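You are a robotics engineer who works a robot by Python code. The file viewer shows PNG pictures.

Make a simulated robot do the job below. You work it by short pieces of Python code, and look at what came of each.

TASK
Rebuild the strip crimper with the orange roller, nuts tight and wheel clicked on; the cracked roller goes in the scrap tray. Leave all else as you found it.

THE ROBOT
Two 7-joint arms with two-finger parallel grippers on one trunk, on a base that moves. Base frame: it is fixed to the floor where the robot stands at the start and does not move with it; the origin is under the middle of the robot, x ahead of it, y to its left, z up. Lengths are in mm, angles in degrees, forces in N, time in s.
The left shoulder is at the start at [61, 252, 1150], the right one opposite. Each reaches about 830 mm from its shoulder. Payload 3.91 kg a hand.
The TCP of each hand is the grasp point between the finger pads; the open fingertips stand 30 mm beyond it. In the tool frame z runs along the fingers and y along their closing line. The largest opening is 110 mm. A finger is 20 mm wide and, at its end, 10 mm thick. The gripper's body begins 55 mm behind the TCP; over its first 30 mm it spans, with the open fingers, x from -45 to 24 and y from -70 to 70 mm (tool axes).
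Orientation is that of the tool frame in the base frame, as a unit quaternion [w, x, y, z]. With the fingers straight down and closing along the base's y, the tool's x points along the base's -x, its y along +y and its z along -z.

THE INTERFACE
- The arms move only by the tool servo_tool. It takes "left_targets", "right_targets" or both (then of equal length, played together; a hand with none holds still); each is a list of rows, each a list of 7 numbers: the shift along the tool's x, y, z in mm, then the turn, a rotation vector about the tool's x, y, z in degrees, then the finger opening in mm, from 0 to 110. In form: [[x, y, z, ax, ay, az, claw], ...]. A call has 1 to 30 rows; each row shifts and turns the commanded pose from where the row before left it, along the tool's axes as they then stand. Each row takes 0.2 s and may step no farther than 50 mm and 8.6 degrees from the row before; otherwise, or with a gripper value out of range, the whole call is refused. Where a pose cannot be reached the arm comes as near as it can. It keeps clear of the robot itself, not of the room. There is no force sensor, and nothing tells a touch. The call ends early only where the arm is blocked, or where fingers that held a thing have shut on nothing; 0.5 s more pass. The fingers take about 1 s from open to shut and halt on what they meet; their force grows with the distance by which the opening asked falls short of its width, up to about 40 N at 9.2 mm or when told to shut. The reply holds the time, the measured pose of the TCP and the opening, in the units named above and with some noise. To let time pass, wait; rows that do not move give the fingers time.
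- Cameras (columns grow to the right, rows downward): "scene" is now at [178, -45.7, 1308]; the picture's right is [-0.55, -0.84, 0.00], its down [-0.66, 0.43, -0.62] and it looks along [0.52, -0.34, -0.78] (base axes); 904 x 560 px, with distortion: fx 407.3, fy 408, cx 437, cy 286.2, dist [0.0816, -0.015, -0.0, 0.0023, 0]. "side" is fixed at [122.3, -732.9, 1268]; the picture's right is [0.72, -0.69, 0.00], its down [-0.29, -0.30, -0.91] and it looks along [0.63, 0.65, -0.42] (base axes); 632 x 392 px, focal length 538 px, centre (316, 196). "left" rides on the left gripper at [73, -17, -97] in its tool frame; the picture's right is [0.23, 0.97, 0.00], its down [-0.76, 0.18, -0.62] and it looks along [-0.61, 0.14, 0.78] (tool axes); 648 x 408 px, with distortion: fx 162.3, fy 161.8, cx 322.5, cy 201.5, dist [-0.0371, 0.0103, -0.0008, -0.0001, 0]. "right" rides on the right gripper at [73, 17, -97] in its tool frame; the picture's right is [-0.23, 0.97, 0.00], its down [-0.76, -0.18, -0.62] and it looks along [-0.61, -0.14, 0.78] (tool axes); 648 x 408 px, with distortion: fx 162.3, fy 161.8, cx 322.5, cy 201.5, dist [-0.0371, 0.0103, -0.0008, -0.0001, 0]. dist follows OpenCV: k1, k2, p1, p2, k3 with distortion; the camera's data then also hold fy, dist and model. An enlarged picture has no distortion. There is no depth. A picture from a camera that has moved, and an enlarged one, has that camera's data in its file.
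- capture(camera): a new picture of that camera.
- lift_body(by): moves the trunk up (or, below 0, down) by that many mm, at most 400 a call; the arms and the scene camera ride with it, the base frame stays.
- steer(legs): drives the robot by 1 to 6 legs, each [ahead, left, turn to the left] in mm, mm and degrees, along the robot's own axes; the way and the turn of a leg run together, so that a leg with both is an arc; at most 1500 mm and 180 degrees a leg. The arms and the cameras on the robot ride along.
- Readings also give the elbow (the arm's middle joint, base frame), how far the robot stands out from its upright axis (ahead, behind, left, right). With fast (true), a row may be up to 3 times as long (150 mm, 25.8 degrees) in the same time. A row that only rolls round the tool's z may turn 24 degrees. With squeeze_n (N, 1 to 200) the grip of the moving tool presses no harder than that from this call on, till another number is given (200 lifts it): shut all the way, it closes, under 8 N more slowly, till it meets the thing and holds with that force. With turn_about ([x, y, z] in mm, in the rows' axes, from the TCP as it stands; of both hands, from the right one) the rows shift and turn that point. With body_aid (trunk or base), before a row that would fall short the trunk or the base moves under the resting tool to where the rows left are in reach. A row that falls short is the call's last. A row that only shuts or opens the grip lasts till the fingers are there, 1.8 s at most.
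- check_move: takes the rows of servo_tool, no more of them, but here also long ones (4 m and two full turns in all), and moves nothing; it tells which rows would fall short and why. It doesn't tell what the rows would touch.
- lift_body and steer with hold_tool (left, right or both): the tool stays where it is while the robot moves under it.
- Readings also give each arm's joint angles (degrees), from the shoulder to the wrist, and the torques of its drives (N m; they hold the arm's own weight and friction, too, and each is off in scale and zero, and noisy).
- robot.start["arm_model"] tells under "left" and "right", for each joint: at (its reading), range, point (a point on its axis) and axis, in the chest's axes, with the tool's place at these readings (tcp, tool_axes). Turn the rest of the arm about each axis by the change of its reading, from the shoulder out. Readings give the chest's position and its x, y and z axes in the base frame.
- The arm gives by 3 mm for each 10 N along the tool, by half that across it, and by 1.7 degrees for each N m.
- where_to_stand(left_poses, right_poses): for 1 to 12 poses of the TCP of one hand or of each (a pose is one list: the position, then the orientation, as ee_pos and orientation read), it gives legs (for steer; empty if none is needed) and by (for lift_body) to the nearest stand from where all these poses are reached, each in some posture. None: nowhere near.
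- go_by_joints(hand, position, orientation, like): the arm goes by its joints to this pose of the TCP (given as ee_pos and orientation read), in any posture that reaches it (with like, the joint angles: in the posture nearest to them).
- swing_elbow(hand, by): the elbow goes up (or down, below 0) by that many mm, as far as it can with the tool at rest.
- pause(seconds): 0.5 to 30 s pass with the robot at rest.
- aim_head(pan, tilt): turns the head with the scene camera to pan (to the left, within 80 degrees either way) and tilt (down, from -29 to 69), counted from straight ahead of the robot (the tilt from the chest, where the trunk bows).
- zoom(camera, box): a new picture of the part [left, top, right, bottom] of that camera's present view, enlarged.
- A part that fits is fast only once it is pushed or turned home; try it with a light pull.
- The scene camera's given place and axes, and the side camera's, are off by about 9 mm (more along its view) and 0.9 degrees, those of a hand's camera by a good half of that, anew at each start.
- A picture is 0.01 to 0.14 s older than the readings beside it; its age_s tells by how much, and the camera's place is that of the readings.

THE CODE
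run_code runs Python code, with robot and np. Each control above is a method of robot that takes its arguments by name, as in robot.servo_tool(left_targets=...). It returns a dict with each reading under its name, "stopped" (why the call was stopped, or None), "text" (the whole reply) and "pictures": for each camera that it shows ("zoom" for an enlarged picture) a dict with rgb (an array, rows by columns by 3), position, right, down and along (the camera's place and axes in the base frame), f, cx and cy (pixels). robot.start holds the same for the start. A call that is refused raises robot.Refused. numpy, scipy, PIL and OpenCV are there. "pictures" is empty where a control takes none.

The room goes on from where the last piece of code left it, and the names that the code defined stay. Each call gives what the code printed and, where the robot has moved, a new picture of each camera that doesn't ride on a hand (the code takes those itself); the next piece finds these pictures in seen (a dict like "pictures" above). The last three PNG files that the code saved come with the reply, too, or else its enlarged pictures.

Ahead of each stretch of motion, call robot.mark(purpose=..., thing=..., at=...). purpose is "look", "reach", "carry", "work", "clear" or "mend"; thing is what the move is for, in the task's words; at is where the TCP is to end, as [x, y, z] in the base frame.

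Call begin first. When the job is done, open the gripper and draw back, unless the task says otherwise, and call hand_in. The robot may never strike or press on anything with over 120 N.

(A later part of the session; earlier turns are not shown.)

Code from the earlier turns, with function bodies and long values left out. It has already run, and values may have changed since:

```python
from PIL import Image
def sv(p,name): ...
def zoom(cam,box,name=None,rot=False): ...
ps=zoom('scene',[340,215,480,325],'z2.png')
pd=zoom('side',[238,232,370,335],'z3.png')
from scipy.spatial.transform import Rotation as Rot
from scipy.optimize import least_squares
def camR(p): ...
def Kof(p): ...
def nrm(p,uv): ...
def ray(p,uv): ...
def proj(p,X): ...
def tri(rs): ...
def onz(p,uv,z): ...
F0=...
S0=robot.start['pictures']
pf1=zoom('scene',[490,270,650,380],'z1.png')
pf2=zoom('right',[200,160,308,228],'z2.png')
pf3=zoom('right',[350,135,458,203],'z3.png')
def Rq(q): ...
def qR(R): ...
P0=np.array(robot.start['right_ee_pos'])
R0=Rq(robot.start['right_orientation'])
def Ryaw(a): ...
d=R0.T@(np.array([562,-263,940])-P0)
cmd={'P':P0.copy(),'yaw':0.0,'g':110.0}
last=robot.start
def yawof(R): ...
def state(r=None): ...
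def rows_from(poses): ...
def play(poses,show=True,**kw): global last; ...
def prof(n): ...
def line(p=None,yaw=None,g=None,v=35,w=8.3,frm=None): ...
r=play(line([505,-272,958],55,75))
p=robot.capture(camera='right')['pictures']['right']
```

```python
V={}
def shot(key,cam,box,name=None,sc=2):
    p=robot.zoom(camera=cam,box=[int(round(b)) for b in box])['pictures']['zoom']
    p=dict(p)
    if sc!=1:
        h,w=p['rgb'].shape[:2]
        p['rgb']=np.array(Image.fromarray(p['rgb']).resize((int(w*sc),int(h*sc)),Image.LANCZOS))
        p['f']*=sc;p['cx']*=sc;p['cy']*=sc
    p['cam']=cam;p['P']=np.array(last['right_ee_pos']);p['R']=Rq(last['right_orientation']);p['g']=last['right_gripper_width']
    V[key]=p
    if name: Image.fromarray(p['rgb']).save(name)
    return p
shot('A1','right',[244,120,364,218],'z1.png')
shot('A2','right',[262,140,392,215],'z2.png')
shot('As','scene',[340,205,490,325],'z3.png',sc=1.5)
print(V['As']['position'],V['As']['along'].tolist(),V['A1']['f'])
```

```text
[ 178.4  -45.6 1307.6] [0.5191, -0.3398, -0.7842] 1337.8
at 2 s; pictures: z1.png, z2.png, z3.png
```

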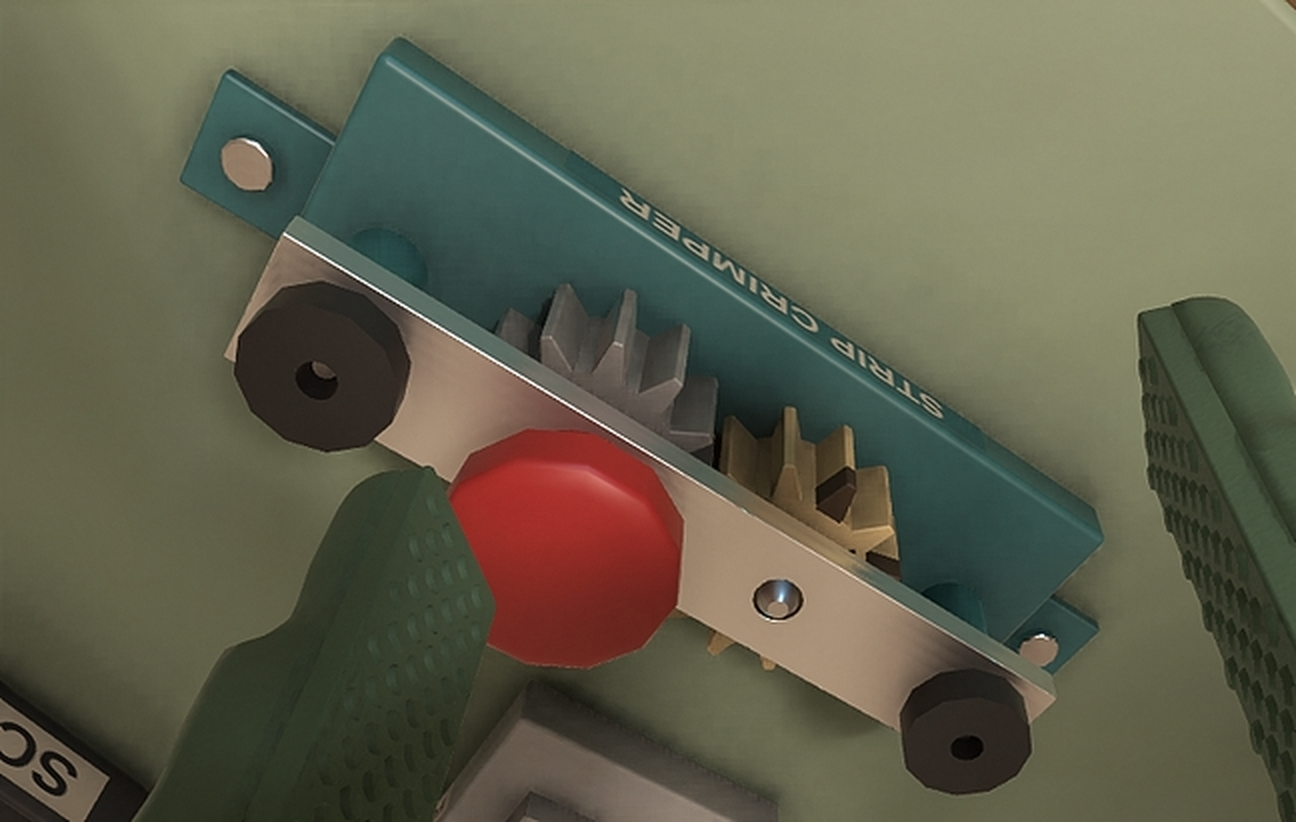

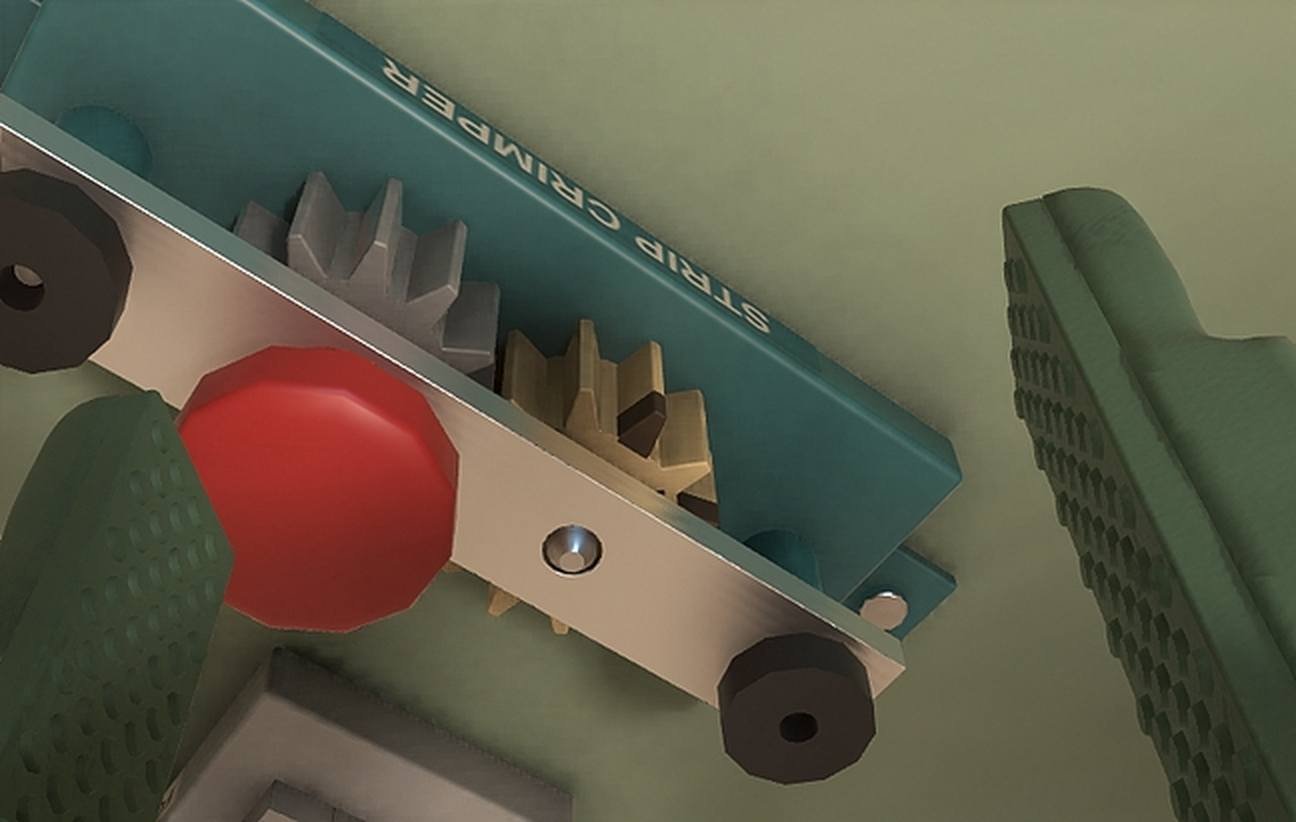

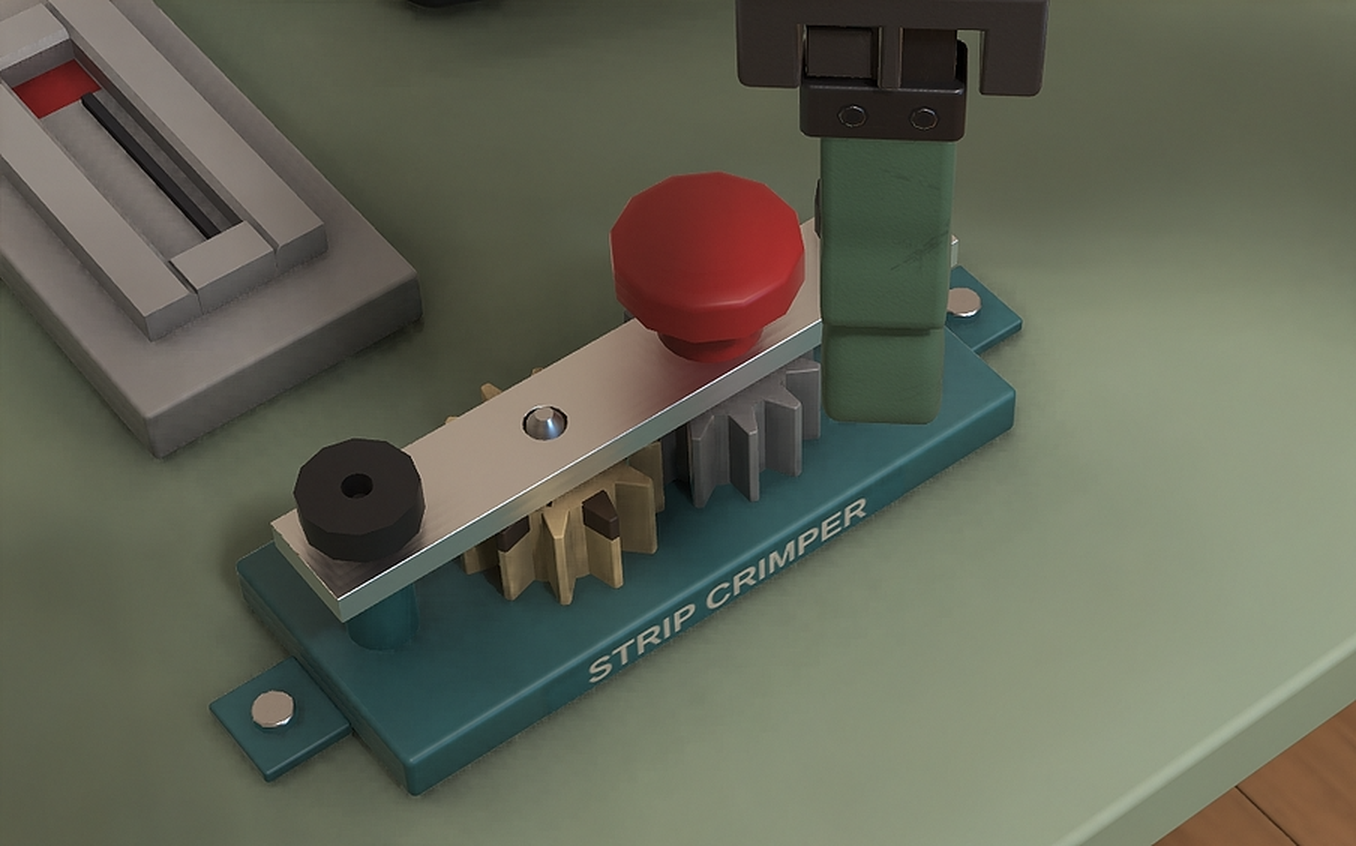

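```python
def addv(key,p,cam,P=P0,R=R0,g=110.0):
    p=dict(p);p['cam']=cam;p['P']=P;p['R']=R;p['g']=g;V[key]=p
addv('s0',ps,'scene');addv('d0',pd,'side');addv('f1',pf1,'scene');addv('f2',pf2,'right');addv('f3',pf3,'right')
OBS=[] # view, landmark, uv, sigma px
for k,(a,b) in F0.items():
    if k=='barBR': OBS.append(('d0',k,b,1.5)); continue
    s=1.0 if k in('nutL','nutR','pin','scrL','scrR') else 2.0
    OBS+= [('s0',k,a,s),('d0',k,b,s)]
for k,uv,s in [('nutR',(316.5,379.5),1.2),('nutL',(966.5,747.5),1.2),('pin',(778,608.5),1.2),('scrR',(245.5,165),1.2),('scrL',(1039,650.5),1.2),('barFR',(285,233),2),('barFL',(1055,698),2),('barBR',(225,354),2),('baseFR',(386,55),3),('baseFRb',(400,36),3),('baseFL',(1103,540),3),('baseFLb',(1097,508),3)]:
    OBS.append(('A1',k,uv,s))
FOBS=[('f2',1,-1,(364,118),2),('f2',-1,-1,(417,213),2),('f3',1,1,(201,111),2),('f3',-1,1,(200,230),2),('f1',1,-1,(643,245),3),
('A1',1,-1,(432,466),3),('A1',-1,-1,(495,606),3),('A1',1,1,(1138,314),3),('A1',-1,1,(1149,485),5)]
CAMS=['right','scene','side','left']
CAL={c:np.zeros(6) for c in CAMS}
def corr(p,cal=None,extra=None):
    c=(CAL if cal is None else cal)[p['cam']]
    if extra is not None: c=c+extra
    R=camR(p); U,_,Vt=np.linalg.svd(R);R=U@Vt
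    R2=R@Rot.from_rotvec(c[3:],degrees=True).as_matrix()
    q=dict(p);q['position']=np.array(p['position'])+R@c[:3];q['right'],q['down'],q['along']=R2.T
    return q
def pj(p,X):
    c=(np.atleast_2d(X)-p['position'])@camR(p); return (c[:,:2]/c[:,2:]*p['f']+[p['cx'],p['cy']]).squeeze()
LM={}
LEVEL=[('nutL','nutR'),('scrL','scrR'),('barFL','barFR'),('barFR','barBR'),('baseFL','baseFR'),('baseFLb','baseFRb')]
def bundle(show=True):
    global FING
    names=sorted({o[1] for o in OBS}); 
    for n in names:
        if n not in LM: LM[n]=tri([ray(corr(V[o[0]]),o[2]) for o in OBS if o[1]==n])[0]
    poses=sorted({tuple(V[o[0]]['position']) for o in OBS if V[o[0]]['cam']=='right'})
    def unpack(x):
        cal={c:x[6*i:6*i+6] for i,c in enumerate(CAMS)}; fg=x[24:27]
        L={n:x[27+3*i:30+3*i] for i,n in enumerate(names)}; o=27+3*len(names)
        E={k:x[o+6*i:o+6*i+6] for i,k in enumerate(poses)}
        return cal,fg,L,E
    def res(x,det=False):
        cal,fg,L,E=unpack(x);out=[];cache={}
        for v,n,uv,s in OBS:
            if v not in cache: cache[v]=corr(V[v],cal,E.get(tuple(V[v]['position'])))
            e=pj(cache[v],L[n])-uv; out+=list(e/s)
            if det and np.linalg.norm(e/s)>2.2: print('  big',v,n,e)
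        for v,sx,sy,uv,s in FOBS:
            p=V[v];X=p['P']+p['R']@[sx*(10+fg[0]),sy*(p['g']/2+fg[1]),30+fg[2]]
            e=pj(corr(p,cal),X)-uv; out+=list(e/s)
            if det and np.linalg.norm(e/s)>2: print('  bigF',v,sx,sy,e)
        for c in CAMS:
            k=1 if c in('scene','side') else .55
            out+=list(cal[c]/(k*np.array([7,7,10,.7,.7,.7])))
        out+=list(fg/[1,.7,.5])
        for e in E.values(): out+=list(e/[.15,.15,.15,.04,.04,.04])
        for a,b in LEVEL:
            if a in L and b in L: out.append((L[a][2]-L[b][2])/.3)
        return np.array(out)
    x0=np.r_[np.concatenate([CAL[c] for c in CAMS]),np.zeros(3),np.concatenate([LM[n] for n in names]),np.zeros(6*len(poses))]
    s=least_squares(res,x0,loss='soft_l1',f_scale=2)
    cal,fg,L,E=unpack(s.x);CAL.update(cal);LM.update(L);FING=fg
    sd=np.sqrt(np.diag(np.linalg.inv(s.jac.T@s.jac)))
    if show:
        res(s.x,True);print('cost',s.cost,'n',len(s.fun)-len(s.x),'finger',fg)
        for i,c in enumerate(CAMS): print(c,CAL[c],'+-',sd[6*i:6*i+6])
        for i,n in enumerate(names): print(n,LM[n],'+-',sd[27+3*i:30+3*i])
bundle()
```

```text
cost 13.76328186983772 n 59 finger [-0.49  0.03  0.05]
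right [-0.19  1.83 -0.06 -0.18  0.27  0.12] +- [0.79 0.82 1.46 0.29 0.27 0.14]
scene [  0.18 -15.81   2.58  -0.55  -0.17  -0.95] +- [3.87 2.28 2.6  0.26 0.34 0.22]
side [-0.09 -0.56  0.03 -0.17  0.39  0.3 ] +- [4.58 4.23 5.19 0.32 0.34 0.25]
left [0. 0. 0. 0. 0. 0.] +- [3.85 3.85 5.5  0.39 0.39 0.39]
barBR [ 588.47 -324.83  842.96] +- [1.46 0.79 2.37]
barFL [ 545.41 -162.57  842.94] +- [1.13 1.37 2.36]
barFR [ 563.31 -327.43  842.97] +- [1.26 0.76 2.36]
baseFL [ 523.52 -163.97  810.15] +- [1.1  1.34 2.54]
baseFLb [ 523.19 -163.43  797.26] +- [1.12 1.35 2.63]
baseFR [ 541.64 -331.01  810.16] +- [1.17 0.87 2.54]
baseFRb [ 541.63 -331.22  797.24] +- [1.18 0.91 2.63]
nutL [ 559.77 -175.98  856.53] +- [1.15 1.27 2.26]
nutR [ 574.29 -311.47  856.54] +- [1.3  0.69 2.28]
pin [ 564.54 -221.64  846.09] +- [1.18 1.01 2.33]
scrL [ 556.31 -146.81  802.88] +- [1.22 1.43 2.63]
scrR [ 577.54 -340.53  802.9 ] +- [1.36 0.9  2.63]
wheel [ 569.01 -265.62  871.97] +- [1.49 0.98 2.31]
at 2 s; pictures: none, as the robot has not moved
```

```python
robot.mark(purpose='reach',thing='wheel',at=[569,-266,886])
r=play(line([569.3,-265.8,925],96.1,60))
shot('B1','right',[250,100,390,220],'z1.png')
shot('Bs','scene',[340,205,490,325],'z3.png',sc=1.5)
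```

```text
t 3.9 P [ 570.  -264.9  924.5] err [ 0.7  0.9 -0.5] yaw 95.91 (cmd 96.10) tilt [-0.09  0.08] g 60.1 stop None
   q [97.6, 40.3, -68.2, 85.7, 75.5, -98.6, -54.2] tau [18.53, 2.56, 8.13, 1.77, -0.15, 0.05, -0.04] chest [42.6, -0.6, 1158.0]
at 4 s; pictures: scene, side, z1.png, z3.png
```

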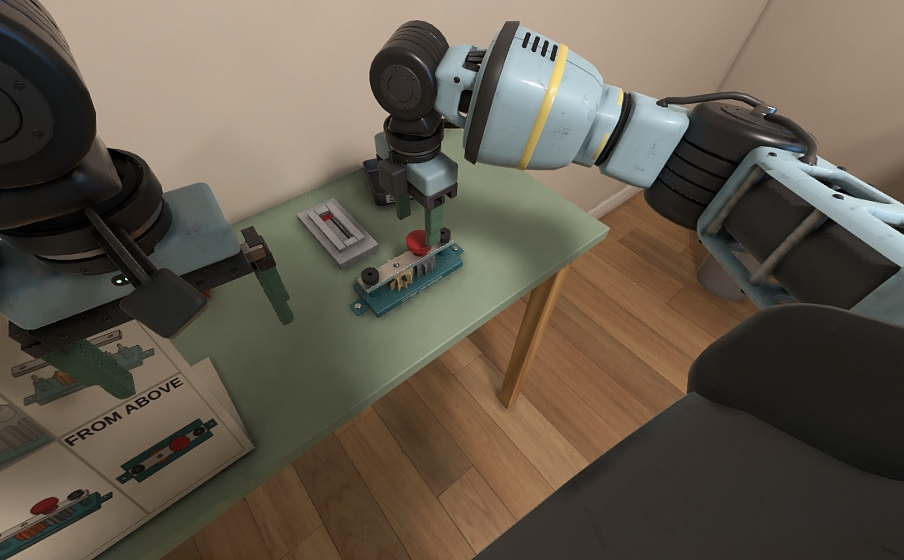

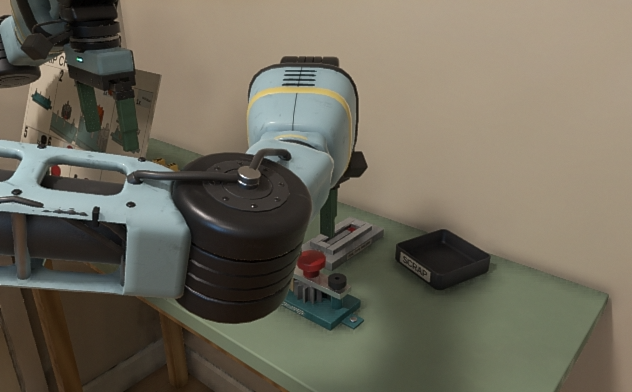

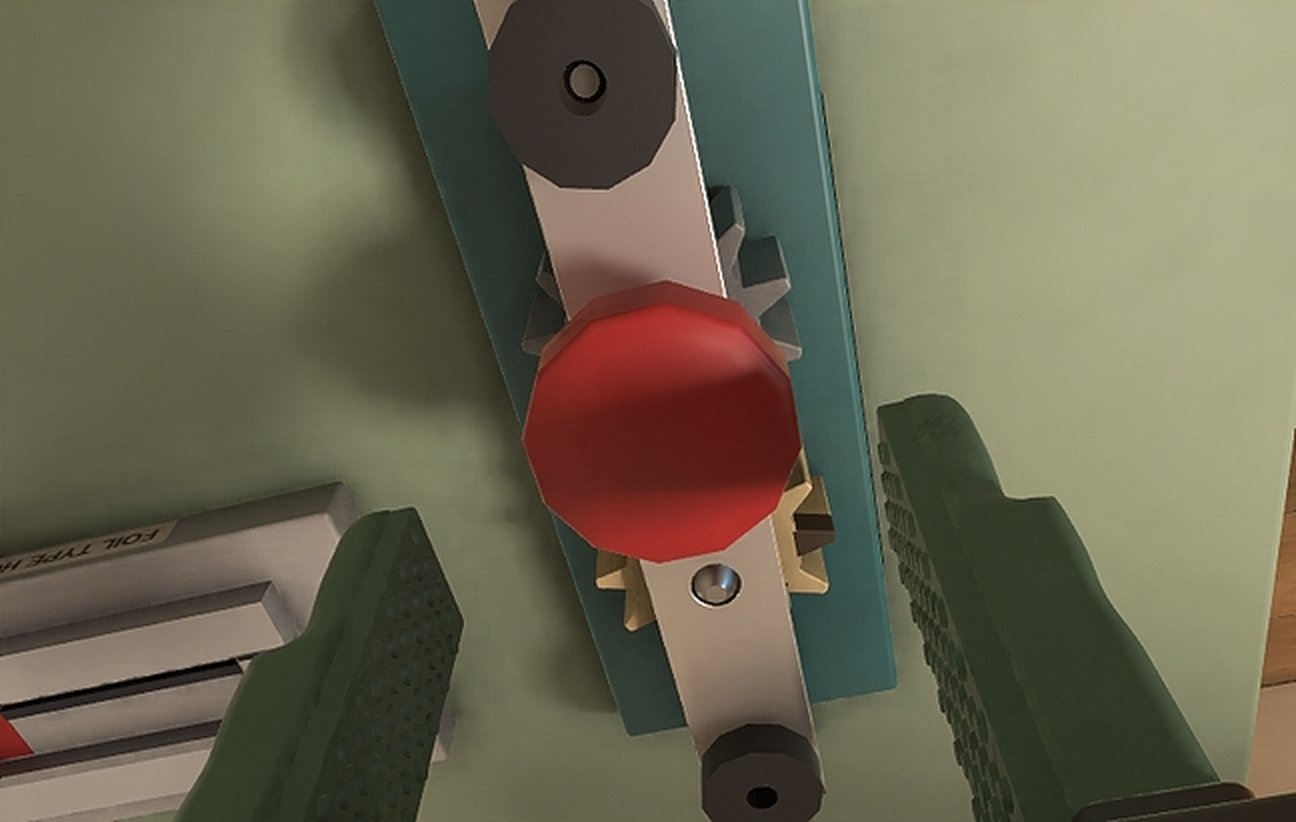

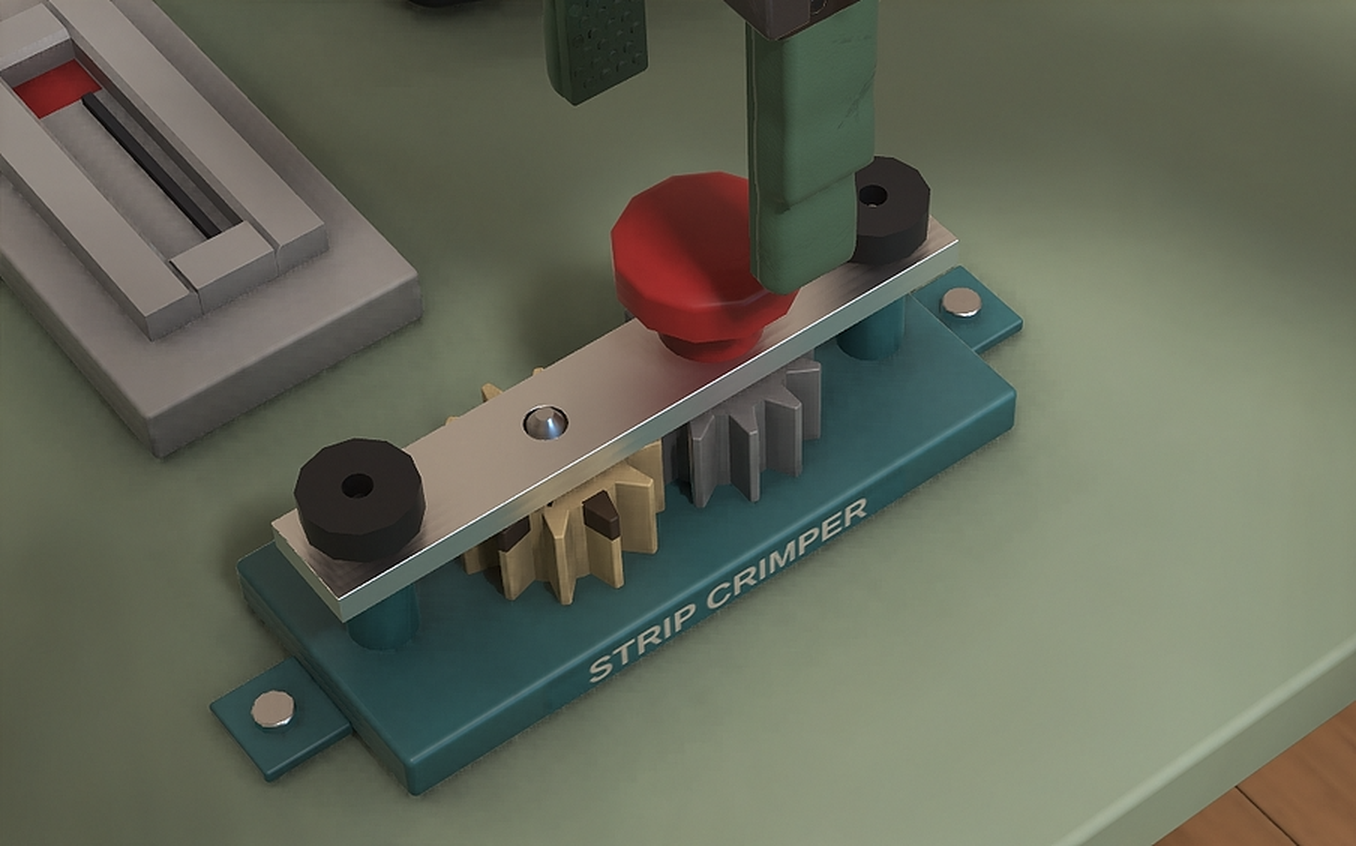

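```python
shot('B2','right',[250,20,390,150],'z1.png')
for k,uv,s in [('nutR',(583.5,93),1.5),('nutL',(762,797),1.2),('pin',(718.5,594.5),1.2),('baseFL',(892,688),3)]: OBS.append(('B1',k,uv,s))
for k,uv,s in [('nutR',(873.5,195.5),1.2),('nutL',(357,485),1.2),('pin',(544,414),1.2),('scrL',(273,708),1.2),('scrR',(961.5,301),1.2),('barFL',(339,599),2),('barFR',(958,240),2)]: OBS.append(('Bs',k,uv,s))
FOBS+=[('B1',1,-1,(415,508),3),('B1',-1,-1,(464,624),3),('B1',1,1,(877,410),3),('Bs',-1,-1,(574,105),2),('Bs',1,-1,(648,68),2)]
bundle()
from PIL import ImageDraw
def overlay(key,polys,name,pts=()):
    p=corr(V[key]);im=Image.fromarray(p['rgb']).copy();d=ImageDraw.Draw(im)
    for pl_ in polys:
        uv=pj(p,pl_);d.line([tuple(u) for u in uv],fill=(0,255,0),width=1)
    for X in pts:
        u=pj(p,X);d.line([u[0]-5,u[1],u[0]+5,u[1]],fill=(255,255,0));d.line([u[0],u[1]-5,u[0],u[1]+5],fill=(255,255,0))
    im.save(name)
def circ(c,r,n=48,a0=0):
    a=np.radians(a0)+np.linspace(0,2*np.pi,n+1);return np.c_[c[0]+r*np.cos(a),c[1]+r*np.sin(a),np.full(n+1,c[2])]
def polar(key,uvs,z,c):
    for uv in uvs:
        X=onz(corr(V[key]),uv,z);d=X[:2]-np.array(c[:2]);a=np.degrees(np.arctan2(d[1],d[0]));print(uv,X,'r %.2f a %.1f mod30 %.1f'%(np.hypot(*d),a,a%30))
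polar('B1',[(524,440),(541,502),(594,547),(663,562),(732,547),(783,500),(801,438)],870.5,LM['wheel'])
polar('B1',[(491,113),(515,160),(557,187),(608,189),(652,165),(676,120)],LM['nutR'][2],LM['nutR'])
```

```text
bigF A1 1 -1 [-7.56 -1.97]
cost 22.68261024745766 n 91 finger [-0.32  0.71  0.05]
right [ 0.16  1.51 -2.07 -0.45  0.2   0.08] +- [0.5  0.62 0.95 0.18 0.16 0.12]
scene [  0.74 -14.91   1.68  -0.38  -0.2   -0.9 ] +- [3.09 1.91 1.66 0.18 0.29 0.12]
side [ 0.04 -0.04 -0.75 -0.03  0.36  0.23] +- [4.37 4.13 3.85 0.3  0.31 0.24]
left [ 0.  0. -0. -0. -0. -0.] +- [3.85 3.85 5.5  0.39 0.38 0.39]
barBR [ 588.05 -325.09  844.84] +- [0.63 0.51 0.84]
barFL [ 544.98 -162.77  844.82] +- [0.5  0.46 0.81]
barFR [ 562.85 -327.71  844.86] +- [0.49 0.48 0.81]
baseFL [ 523.63 -164.06  811.63] +- [0.58 0.58 0.93]
baseFLb [ 522.96 -163.6   799.06] +- [0.66 0.61 1.  ]
baseFR [ 541.48 -331.21  811.67] +- [0.6  0.62 0.94]
baseFRb [ 541.4  -331.39  799.04] +- [0.62 0.64 1.  ]
nutL [ 559.44 -176.11  858.14] +- [0.34 0.36 0.7 ]
nutR [ 574.04 -311.63  858.18] +- [0.31 0.36 0.7 ]
pin [ 564.11 -221.76  847.97] +- [0.31 0.28 0.72]
scrL [ 556.1  -146.89  804.71] +- [0.53 0.45 0.86]
scrR [ 577.31 -340.67  804.7 ] +- [0.53 0.57 0.87]
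wheel [ 568.67 -265.79  873.68] +- [0.82 0.58 1.05]
(524, 440) [ 590.02 -268.48  870.5 ] r 21.52 a -7.2 mod30 22.8
(541, 502) [ 589.53 -257.77  870.5 ] r 22.35 a 21.0 mod30 21.0
(594, 547) [ 582.59 -248.61  870.5 ] r 22.12 a 51.0 mod30 21.0
(663, 562) [ 571.84 -244.37  870.5 ] r 21.65 a 81.6 mod30 21.6
(732, 547) [ 560.36 -245.8   870.5 ] r 21.65 a 112.6 mod30 22.6
(783, 500) [ 551.66 -253.34  870.5 ] r 21.08 a 143.8 mod30 23.8
(801, 438) [ 548.37 -263.56  870.5 ] r 20.43 a 173.7 mod30 23.7
(491, 113) [ 587.06 -310.55  858.18] r 13.06 a 4.7 mod30 4.7
(515, 160) [ 585.05 -304.37  858.18] r 13.19 a 33.4 mod30 3.4
(557, 187) [ 579.9  -300.18  858.18] r 12.86 a 62.9 mod30 2.9
(608, 189) [ 572.79 -299.03  858.18] r 12.66 a 95.7 mod30 5.7
(652, 165) [ 566.2  -301.36  858.18] r 12.92 a 127.4 mod30 7.4
(676, 120) [ 562.2  -306.57  858.18] r 12.87 a 156.9 mod30 6.9
at 4 s; pictures: z1.png
```

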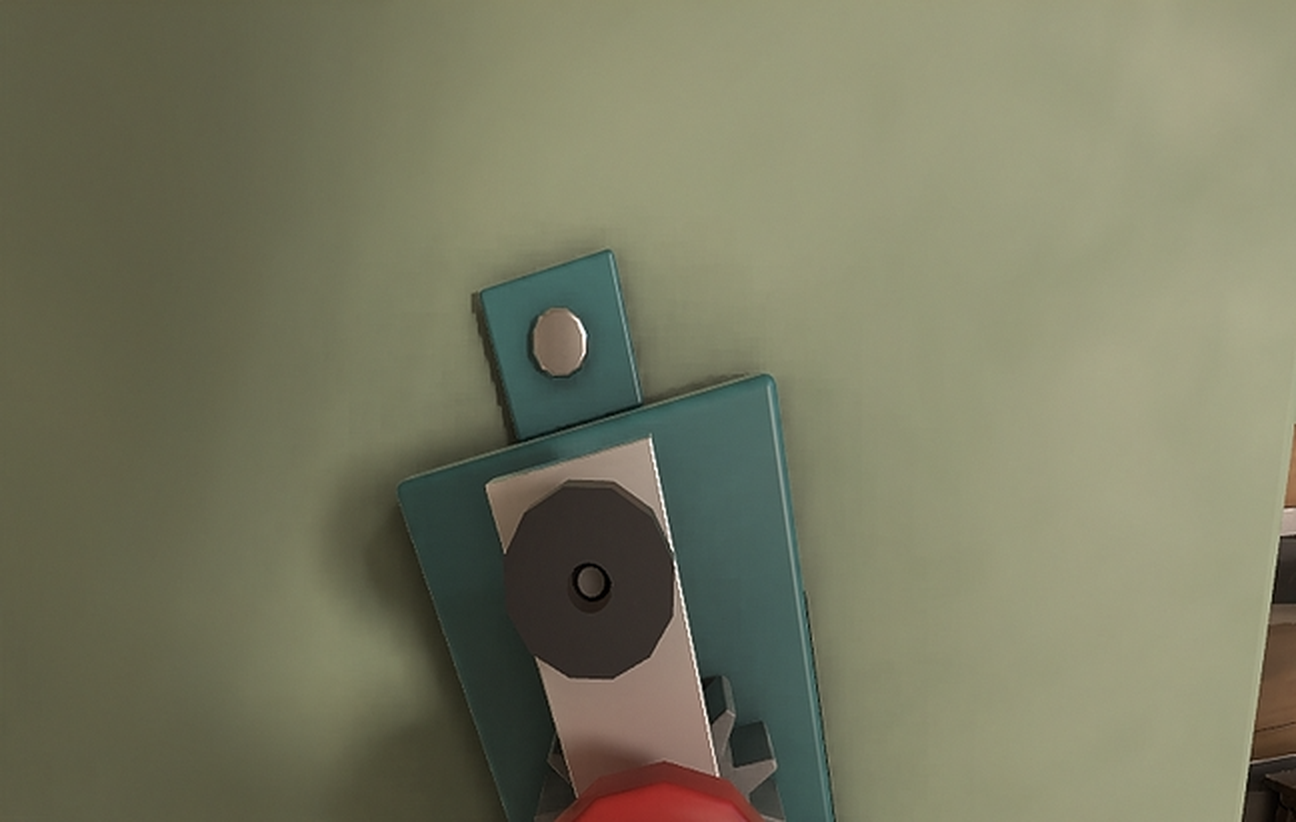

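```python
for k,uv,s in [('nutR',(589.5,591),1.5),('scrR',(559.5,343.5),1.2),('barFR',(651,438),2),('barBR',(486,487),2),('baseFR',(770,378),3)]: OBS.append(('B2',k,uv,s))
bundle(False)
def frame():
    global C,U,W,TH
    C=(LM['scrL']+LM['scrR']+LM['nutL']+LM['nutR'])[:2]/4
    U=(LM['scrL']-LM['scrR']+LM['nutL']-LM['nutR'])[:2];U/=np.linalg.norm(U);W=np.array([U[1],-U[0]]);TH=np.degrees(np.arctan2(U[1],U[0]))
    print('C',C,'TH',TH)
    for k in LM: print(k,'u %.2f w %.2f z %.2f'%((LM[k][:2]-C)@U,(LM[k][:2]-C)@W,LM[k][2]))
frame()
BIAS=np.array([0.7,0.9,0.0])
def T(xy,z): return np.array([xy[0],xy[1],z])-BIAS
WH=C-22*U
robot.mark(purpose='reach',thing='wheel',at=[*WH,887])
r=play(line(T(WH,887),97.3,56,v=20))
shot('C1','right',[250,110,390,230],'z1.png')
```

```text
C [ 566.87 -243.86] TH 96.2133360973995
barBR u -83.10 w 12.72 z 844.62
barFL u 82.92 w -12.84 z 844.66
barFR u -83.09 w -12.95 z 844.68
baseFL u 84.00 w -34.14 z 811.35
baseFLb u 84.47 w -34.78 z 798.88
baseFR u -84.38 w -34.29 z 811.36
baseFRb u -84.34 w -34.59 z 798.86
nutL u 68.10 w 0.02 z 858.11
nutR u -68.12 w -0.12 z 858.17
pin u 22.22 w -0.28 z 847.95
scrL u 97.49 w -0.02 z 804.57
scrR u -97.47 w 0.12 z 804.56
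wheel u -22.04 w -0.50 z 873.63
t 4.8 P [ 568.3 -265.5  885.4] err [-0.26  1.13 -1.6 ] yaw 97.22 (cmd 97.30) tilt [ 0.09 -0.08] g 56.2 stop None
   q [95.1, 40.4, -71.1, 84.8, 74.0, -93.8, -56.0] tau [18.71, 2.09, 8.47, 1.95, -0.11, 0.01, 0.04] chest [42.4, -0.7, 1158.0]
at 5 s; pictures: scene, side, z1.png
```

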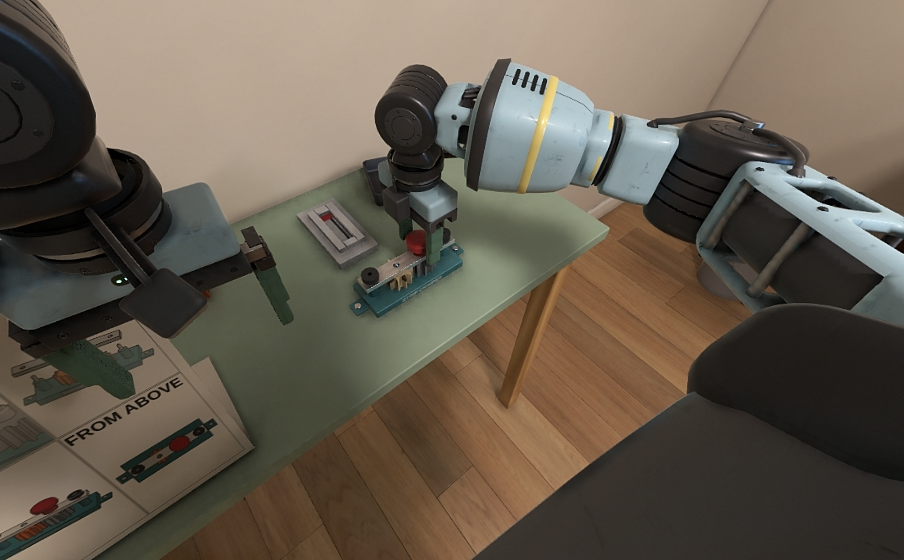

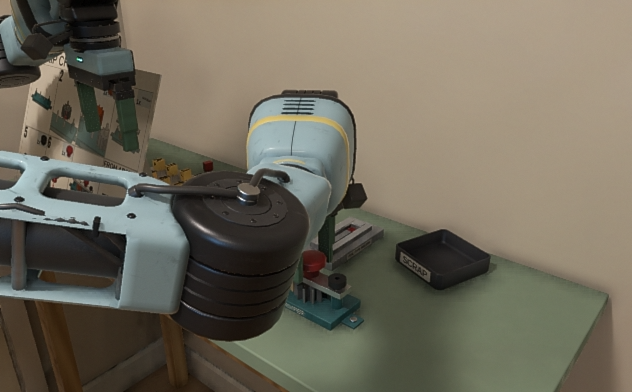

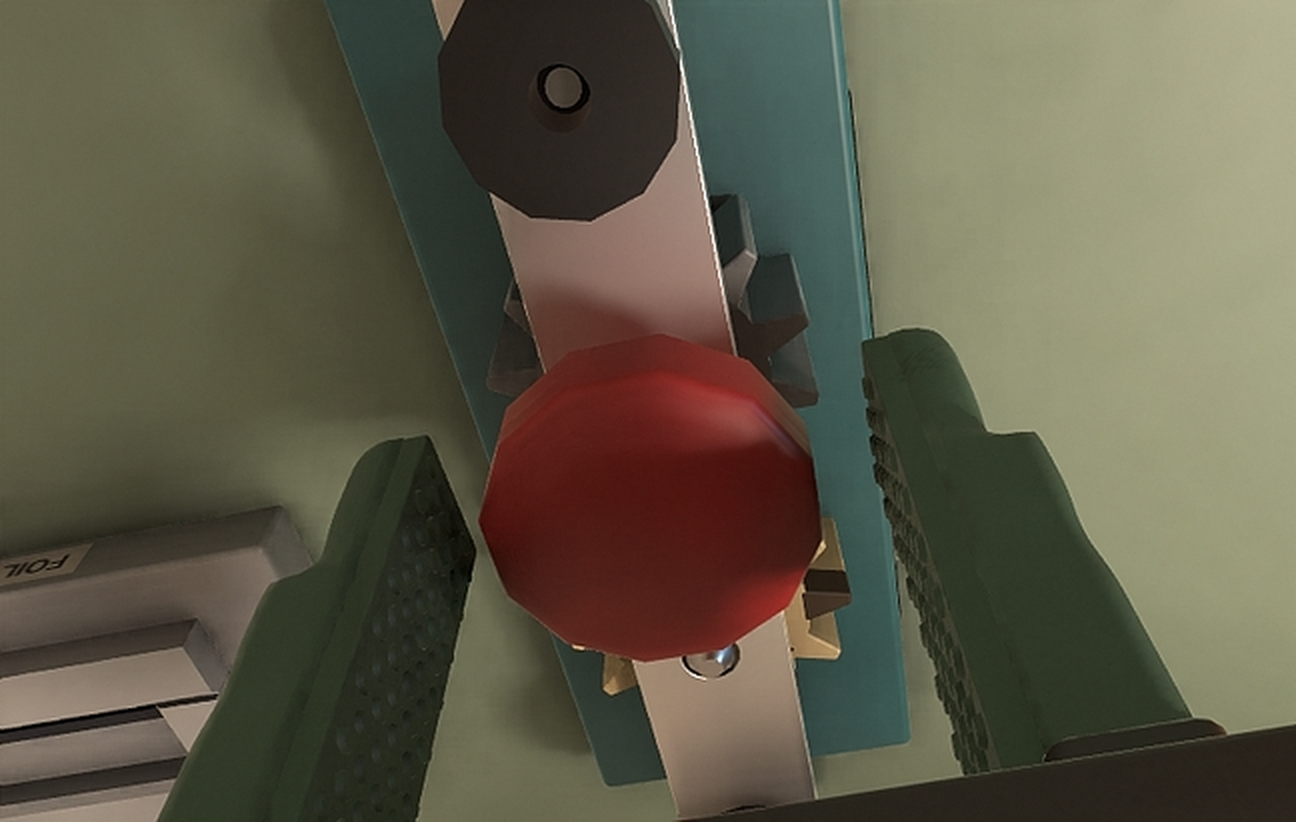

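```python
def grip(g,**kw): return play([(cmd['P'].copy(),cmd['yaw'],g)],**kw)
r=grip(0)
shot('C2','right',[250,110,390,230],'z1.png')
robot.mark(purpose='work',thing='wheel',at=[*WH,918])
r=play(line(cmd['P']+[0.5,0,14],v=4)+line(cmd['P']+[0.5,0,32],v=10,frm=(cmd['P']+[0.5,0,14],cmd['yaw'],0)))
shot('C3','right',[250,110,390,230],'z2.png')
shot('Cs','scene',[350,190,480,300],'z3.png',sc=1.5)
```

```text
t 5.3 P [ 568.3 -265.5  885.5] err [-0.26  1.13 -1.5 ] yaw 97.22 (cmd 97.30) tilt [ 0.09 -0.08] g 39.7 stop None
   q [95.1, 40.4, -71.1, 84.8, 74.0, -93.8, -56.0] tau [18.57, 1.72, 8.25, 1.4, -0.03, -0.05, -0.06] chest [42.4, -0.8, 1158.0]
t 7.1 P [ 570.9 -265.9  918.4] err [ 1.84  0.73 -0.6 ] yaw 97.22 (cmd 97.30) tilt [ 0.09 -0.08] g 39.8 stop None
   q [97.7, 40.5, -69.6, 85.5, 75.7, -97.4, -55.6] tau [18.89, 1.45, 8.33, 1.34, 0.04, -0.14, -0.03] chest [42.4, -0.8, 1158.0]
at 7 s; pictures: scene, side, z1.png, z2.png, z3.png
```

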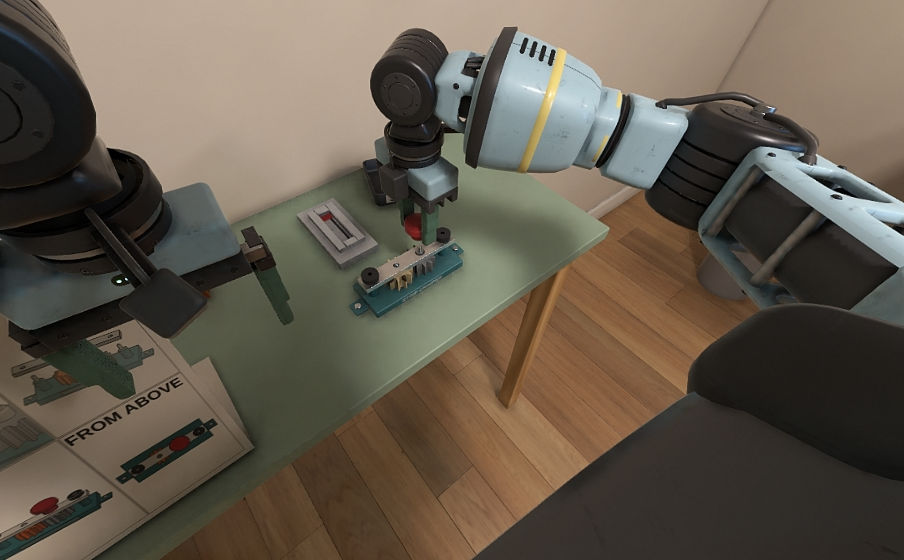

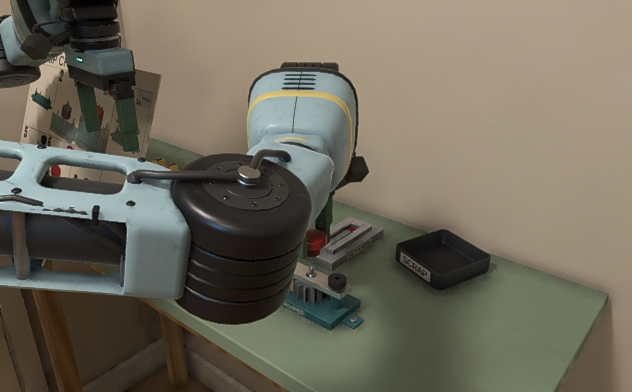

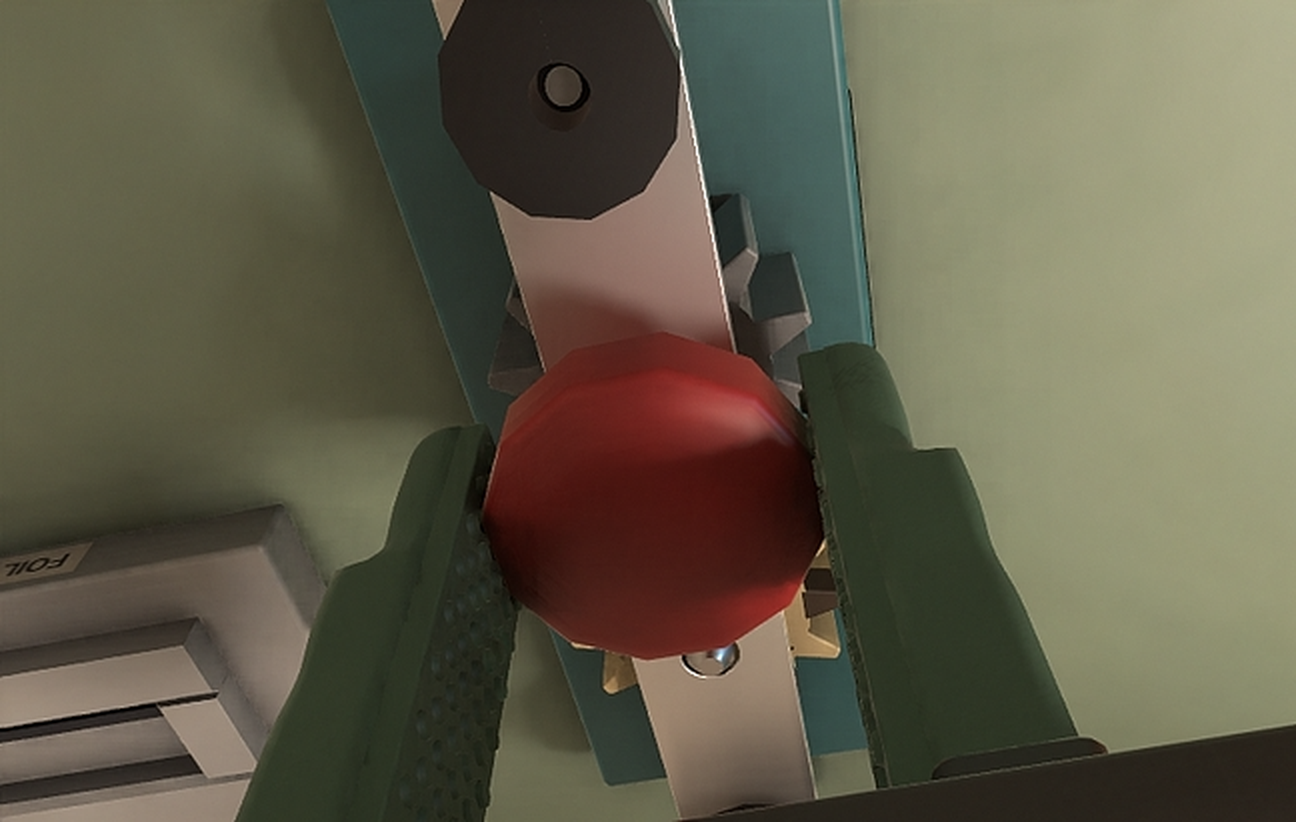

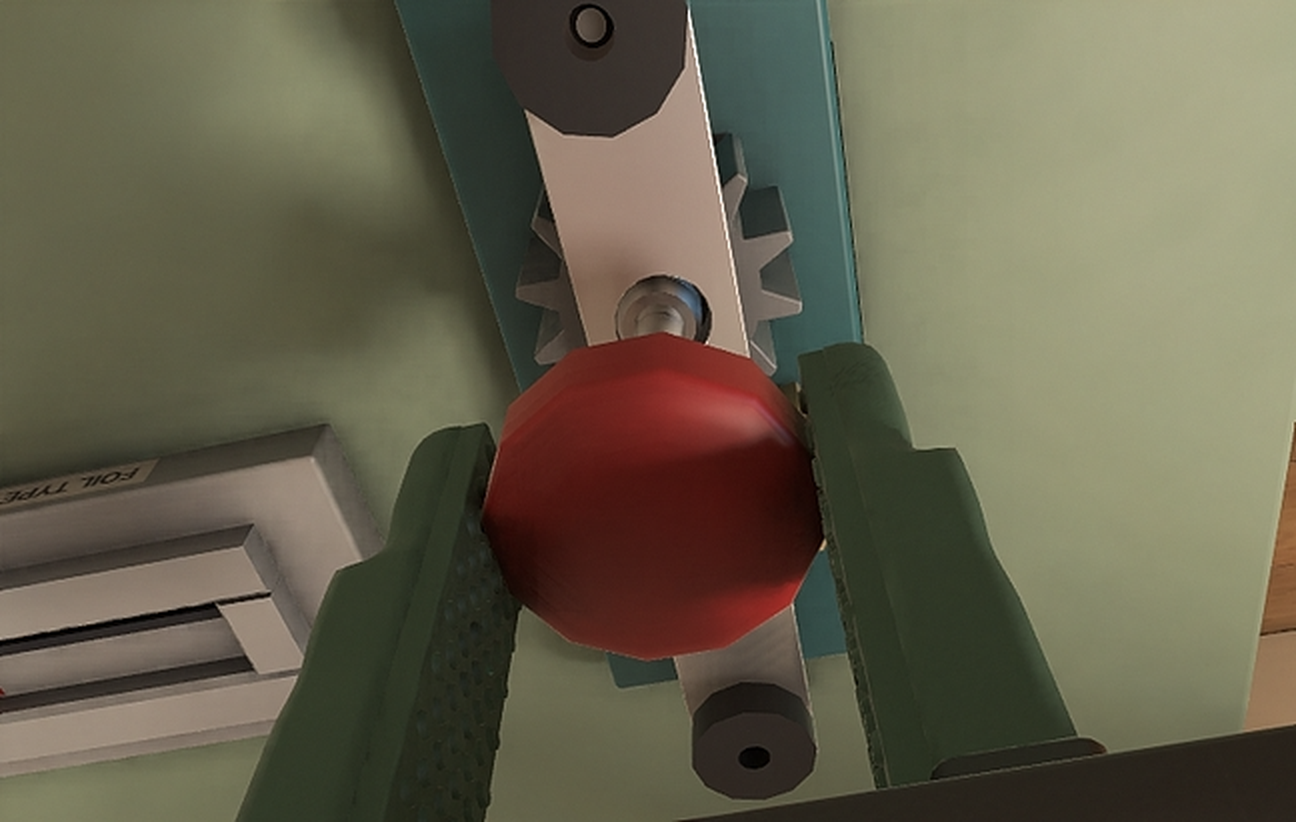

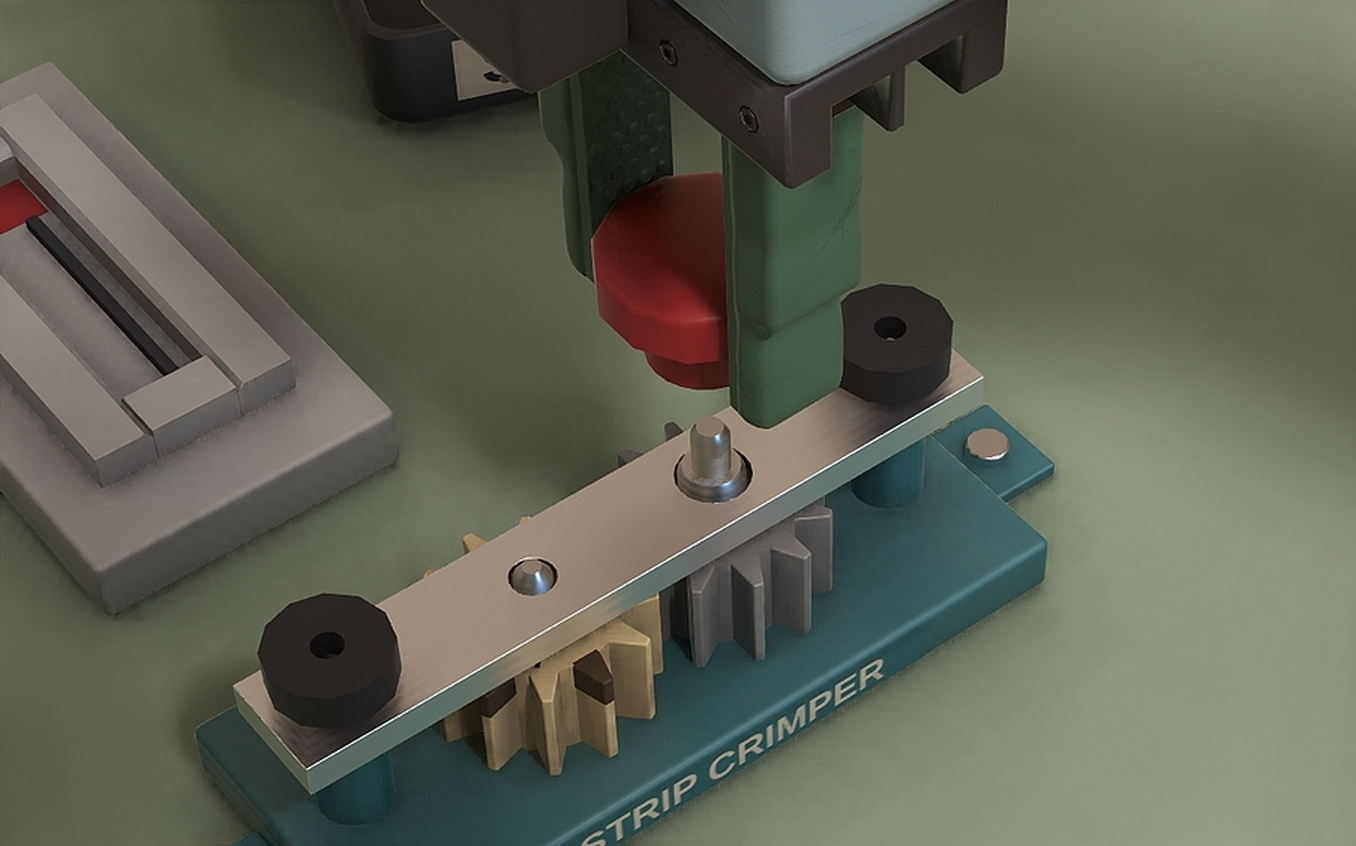

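```python
for k,uv,s in [('nutR',(559,103),2)]: OBS.append(('C1',k,uv,s))
for k,uv,s in [('nutR',(589.5,37.5),1.5),('nutL',(754,758),1.2)]: OBS.append(('C3',k,uv,s))
bundle(False);frame();print(CAL)
Pm=np.array(last['right_ee_pos'])
c=Pm+[0.6,-0.2,0]
overlay('Cs',[circ([c[0],c[1],847.5+32.9],11),circ([c[0],c[1],861.5+32.9],21.5,12,22.3),circ([*WH,847.5],6.2),circ([*WH,844.7],8.2),circ([*WH,859.5],2.6),circ([*(C+68*U),846],13),circ([*(C-68*U),846],13),circ([*(C-22*U),812],25.5),circ([*(C-22*U),834],25.5),
 np.array([[*(C+83*U-13*W),837.7],[*(C-83*U-13*W),837.7]])],'z1.png')
shot('Cd','side',[270,200,375,300],'z2.png')
overlay('Cd',[circ([c[0],c[1],847.5+32.9],11),circ([*WH,847.5],6.2),circ([*WH,859.5],2.6),circ([*(C-68*U),846],13),np.array([[*(C+83*U-13*W),837.7],[*(C-83*U-13*W),837.7]])],'z2.png')
```

```text
C [ 567.04 -244.29] TH 96.25578086596292
barBR u -83.12 w 12.74 z 844.17
barFL u 83.08 w -12.87 z 844.19
barFR u -83.08 w -13.01 z 844.24
baseFL u 84.10 w -34.12 z 810.75
baseFLb u 84.54 w -34.82 z 798.29
baseFR u -84.48 w -34.37 z 810.77
baseFRb u -84.49 w -34.68 z 798.27
nutL u 68.24 w 0.02 z 857.56
nutR u -68.11 w -0.13 z 857.69
pin u 22.37 w -0.27 z 847.47
scrL u 97.54 w -0.02 z 803.94
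scrR u -97.68 w 0.13 z 803.96
wheel u -21.93 w -0.47 z 873.15
{'right': array([ 0.79,  1.84, -1.93, -0.31, -0.03, -0.  ]), 'scene': array([  0.04, -14.42,   2.09,  -0.33,  -0.12,  -0.95]), 'side': array([-1.25,  0.32, -3.13, -0.02,  0.48,  0.09]), 'left': array([-0.,  0.,  0., -0.,  0.,  0.])}
at 7 s; pictures: z1.png, z2.png
```

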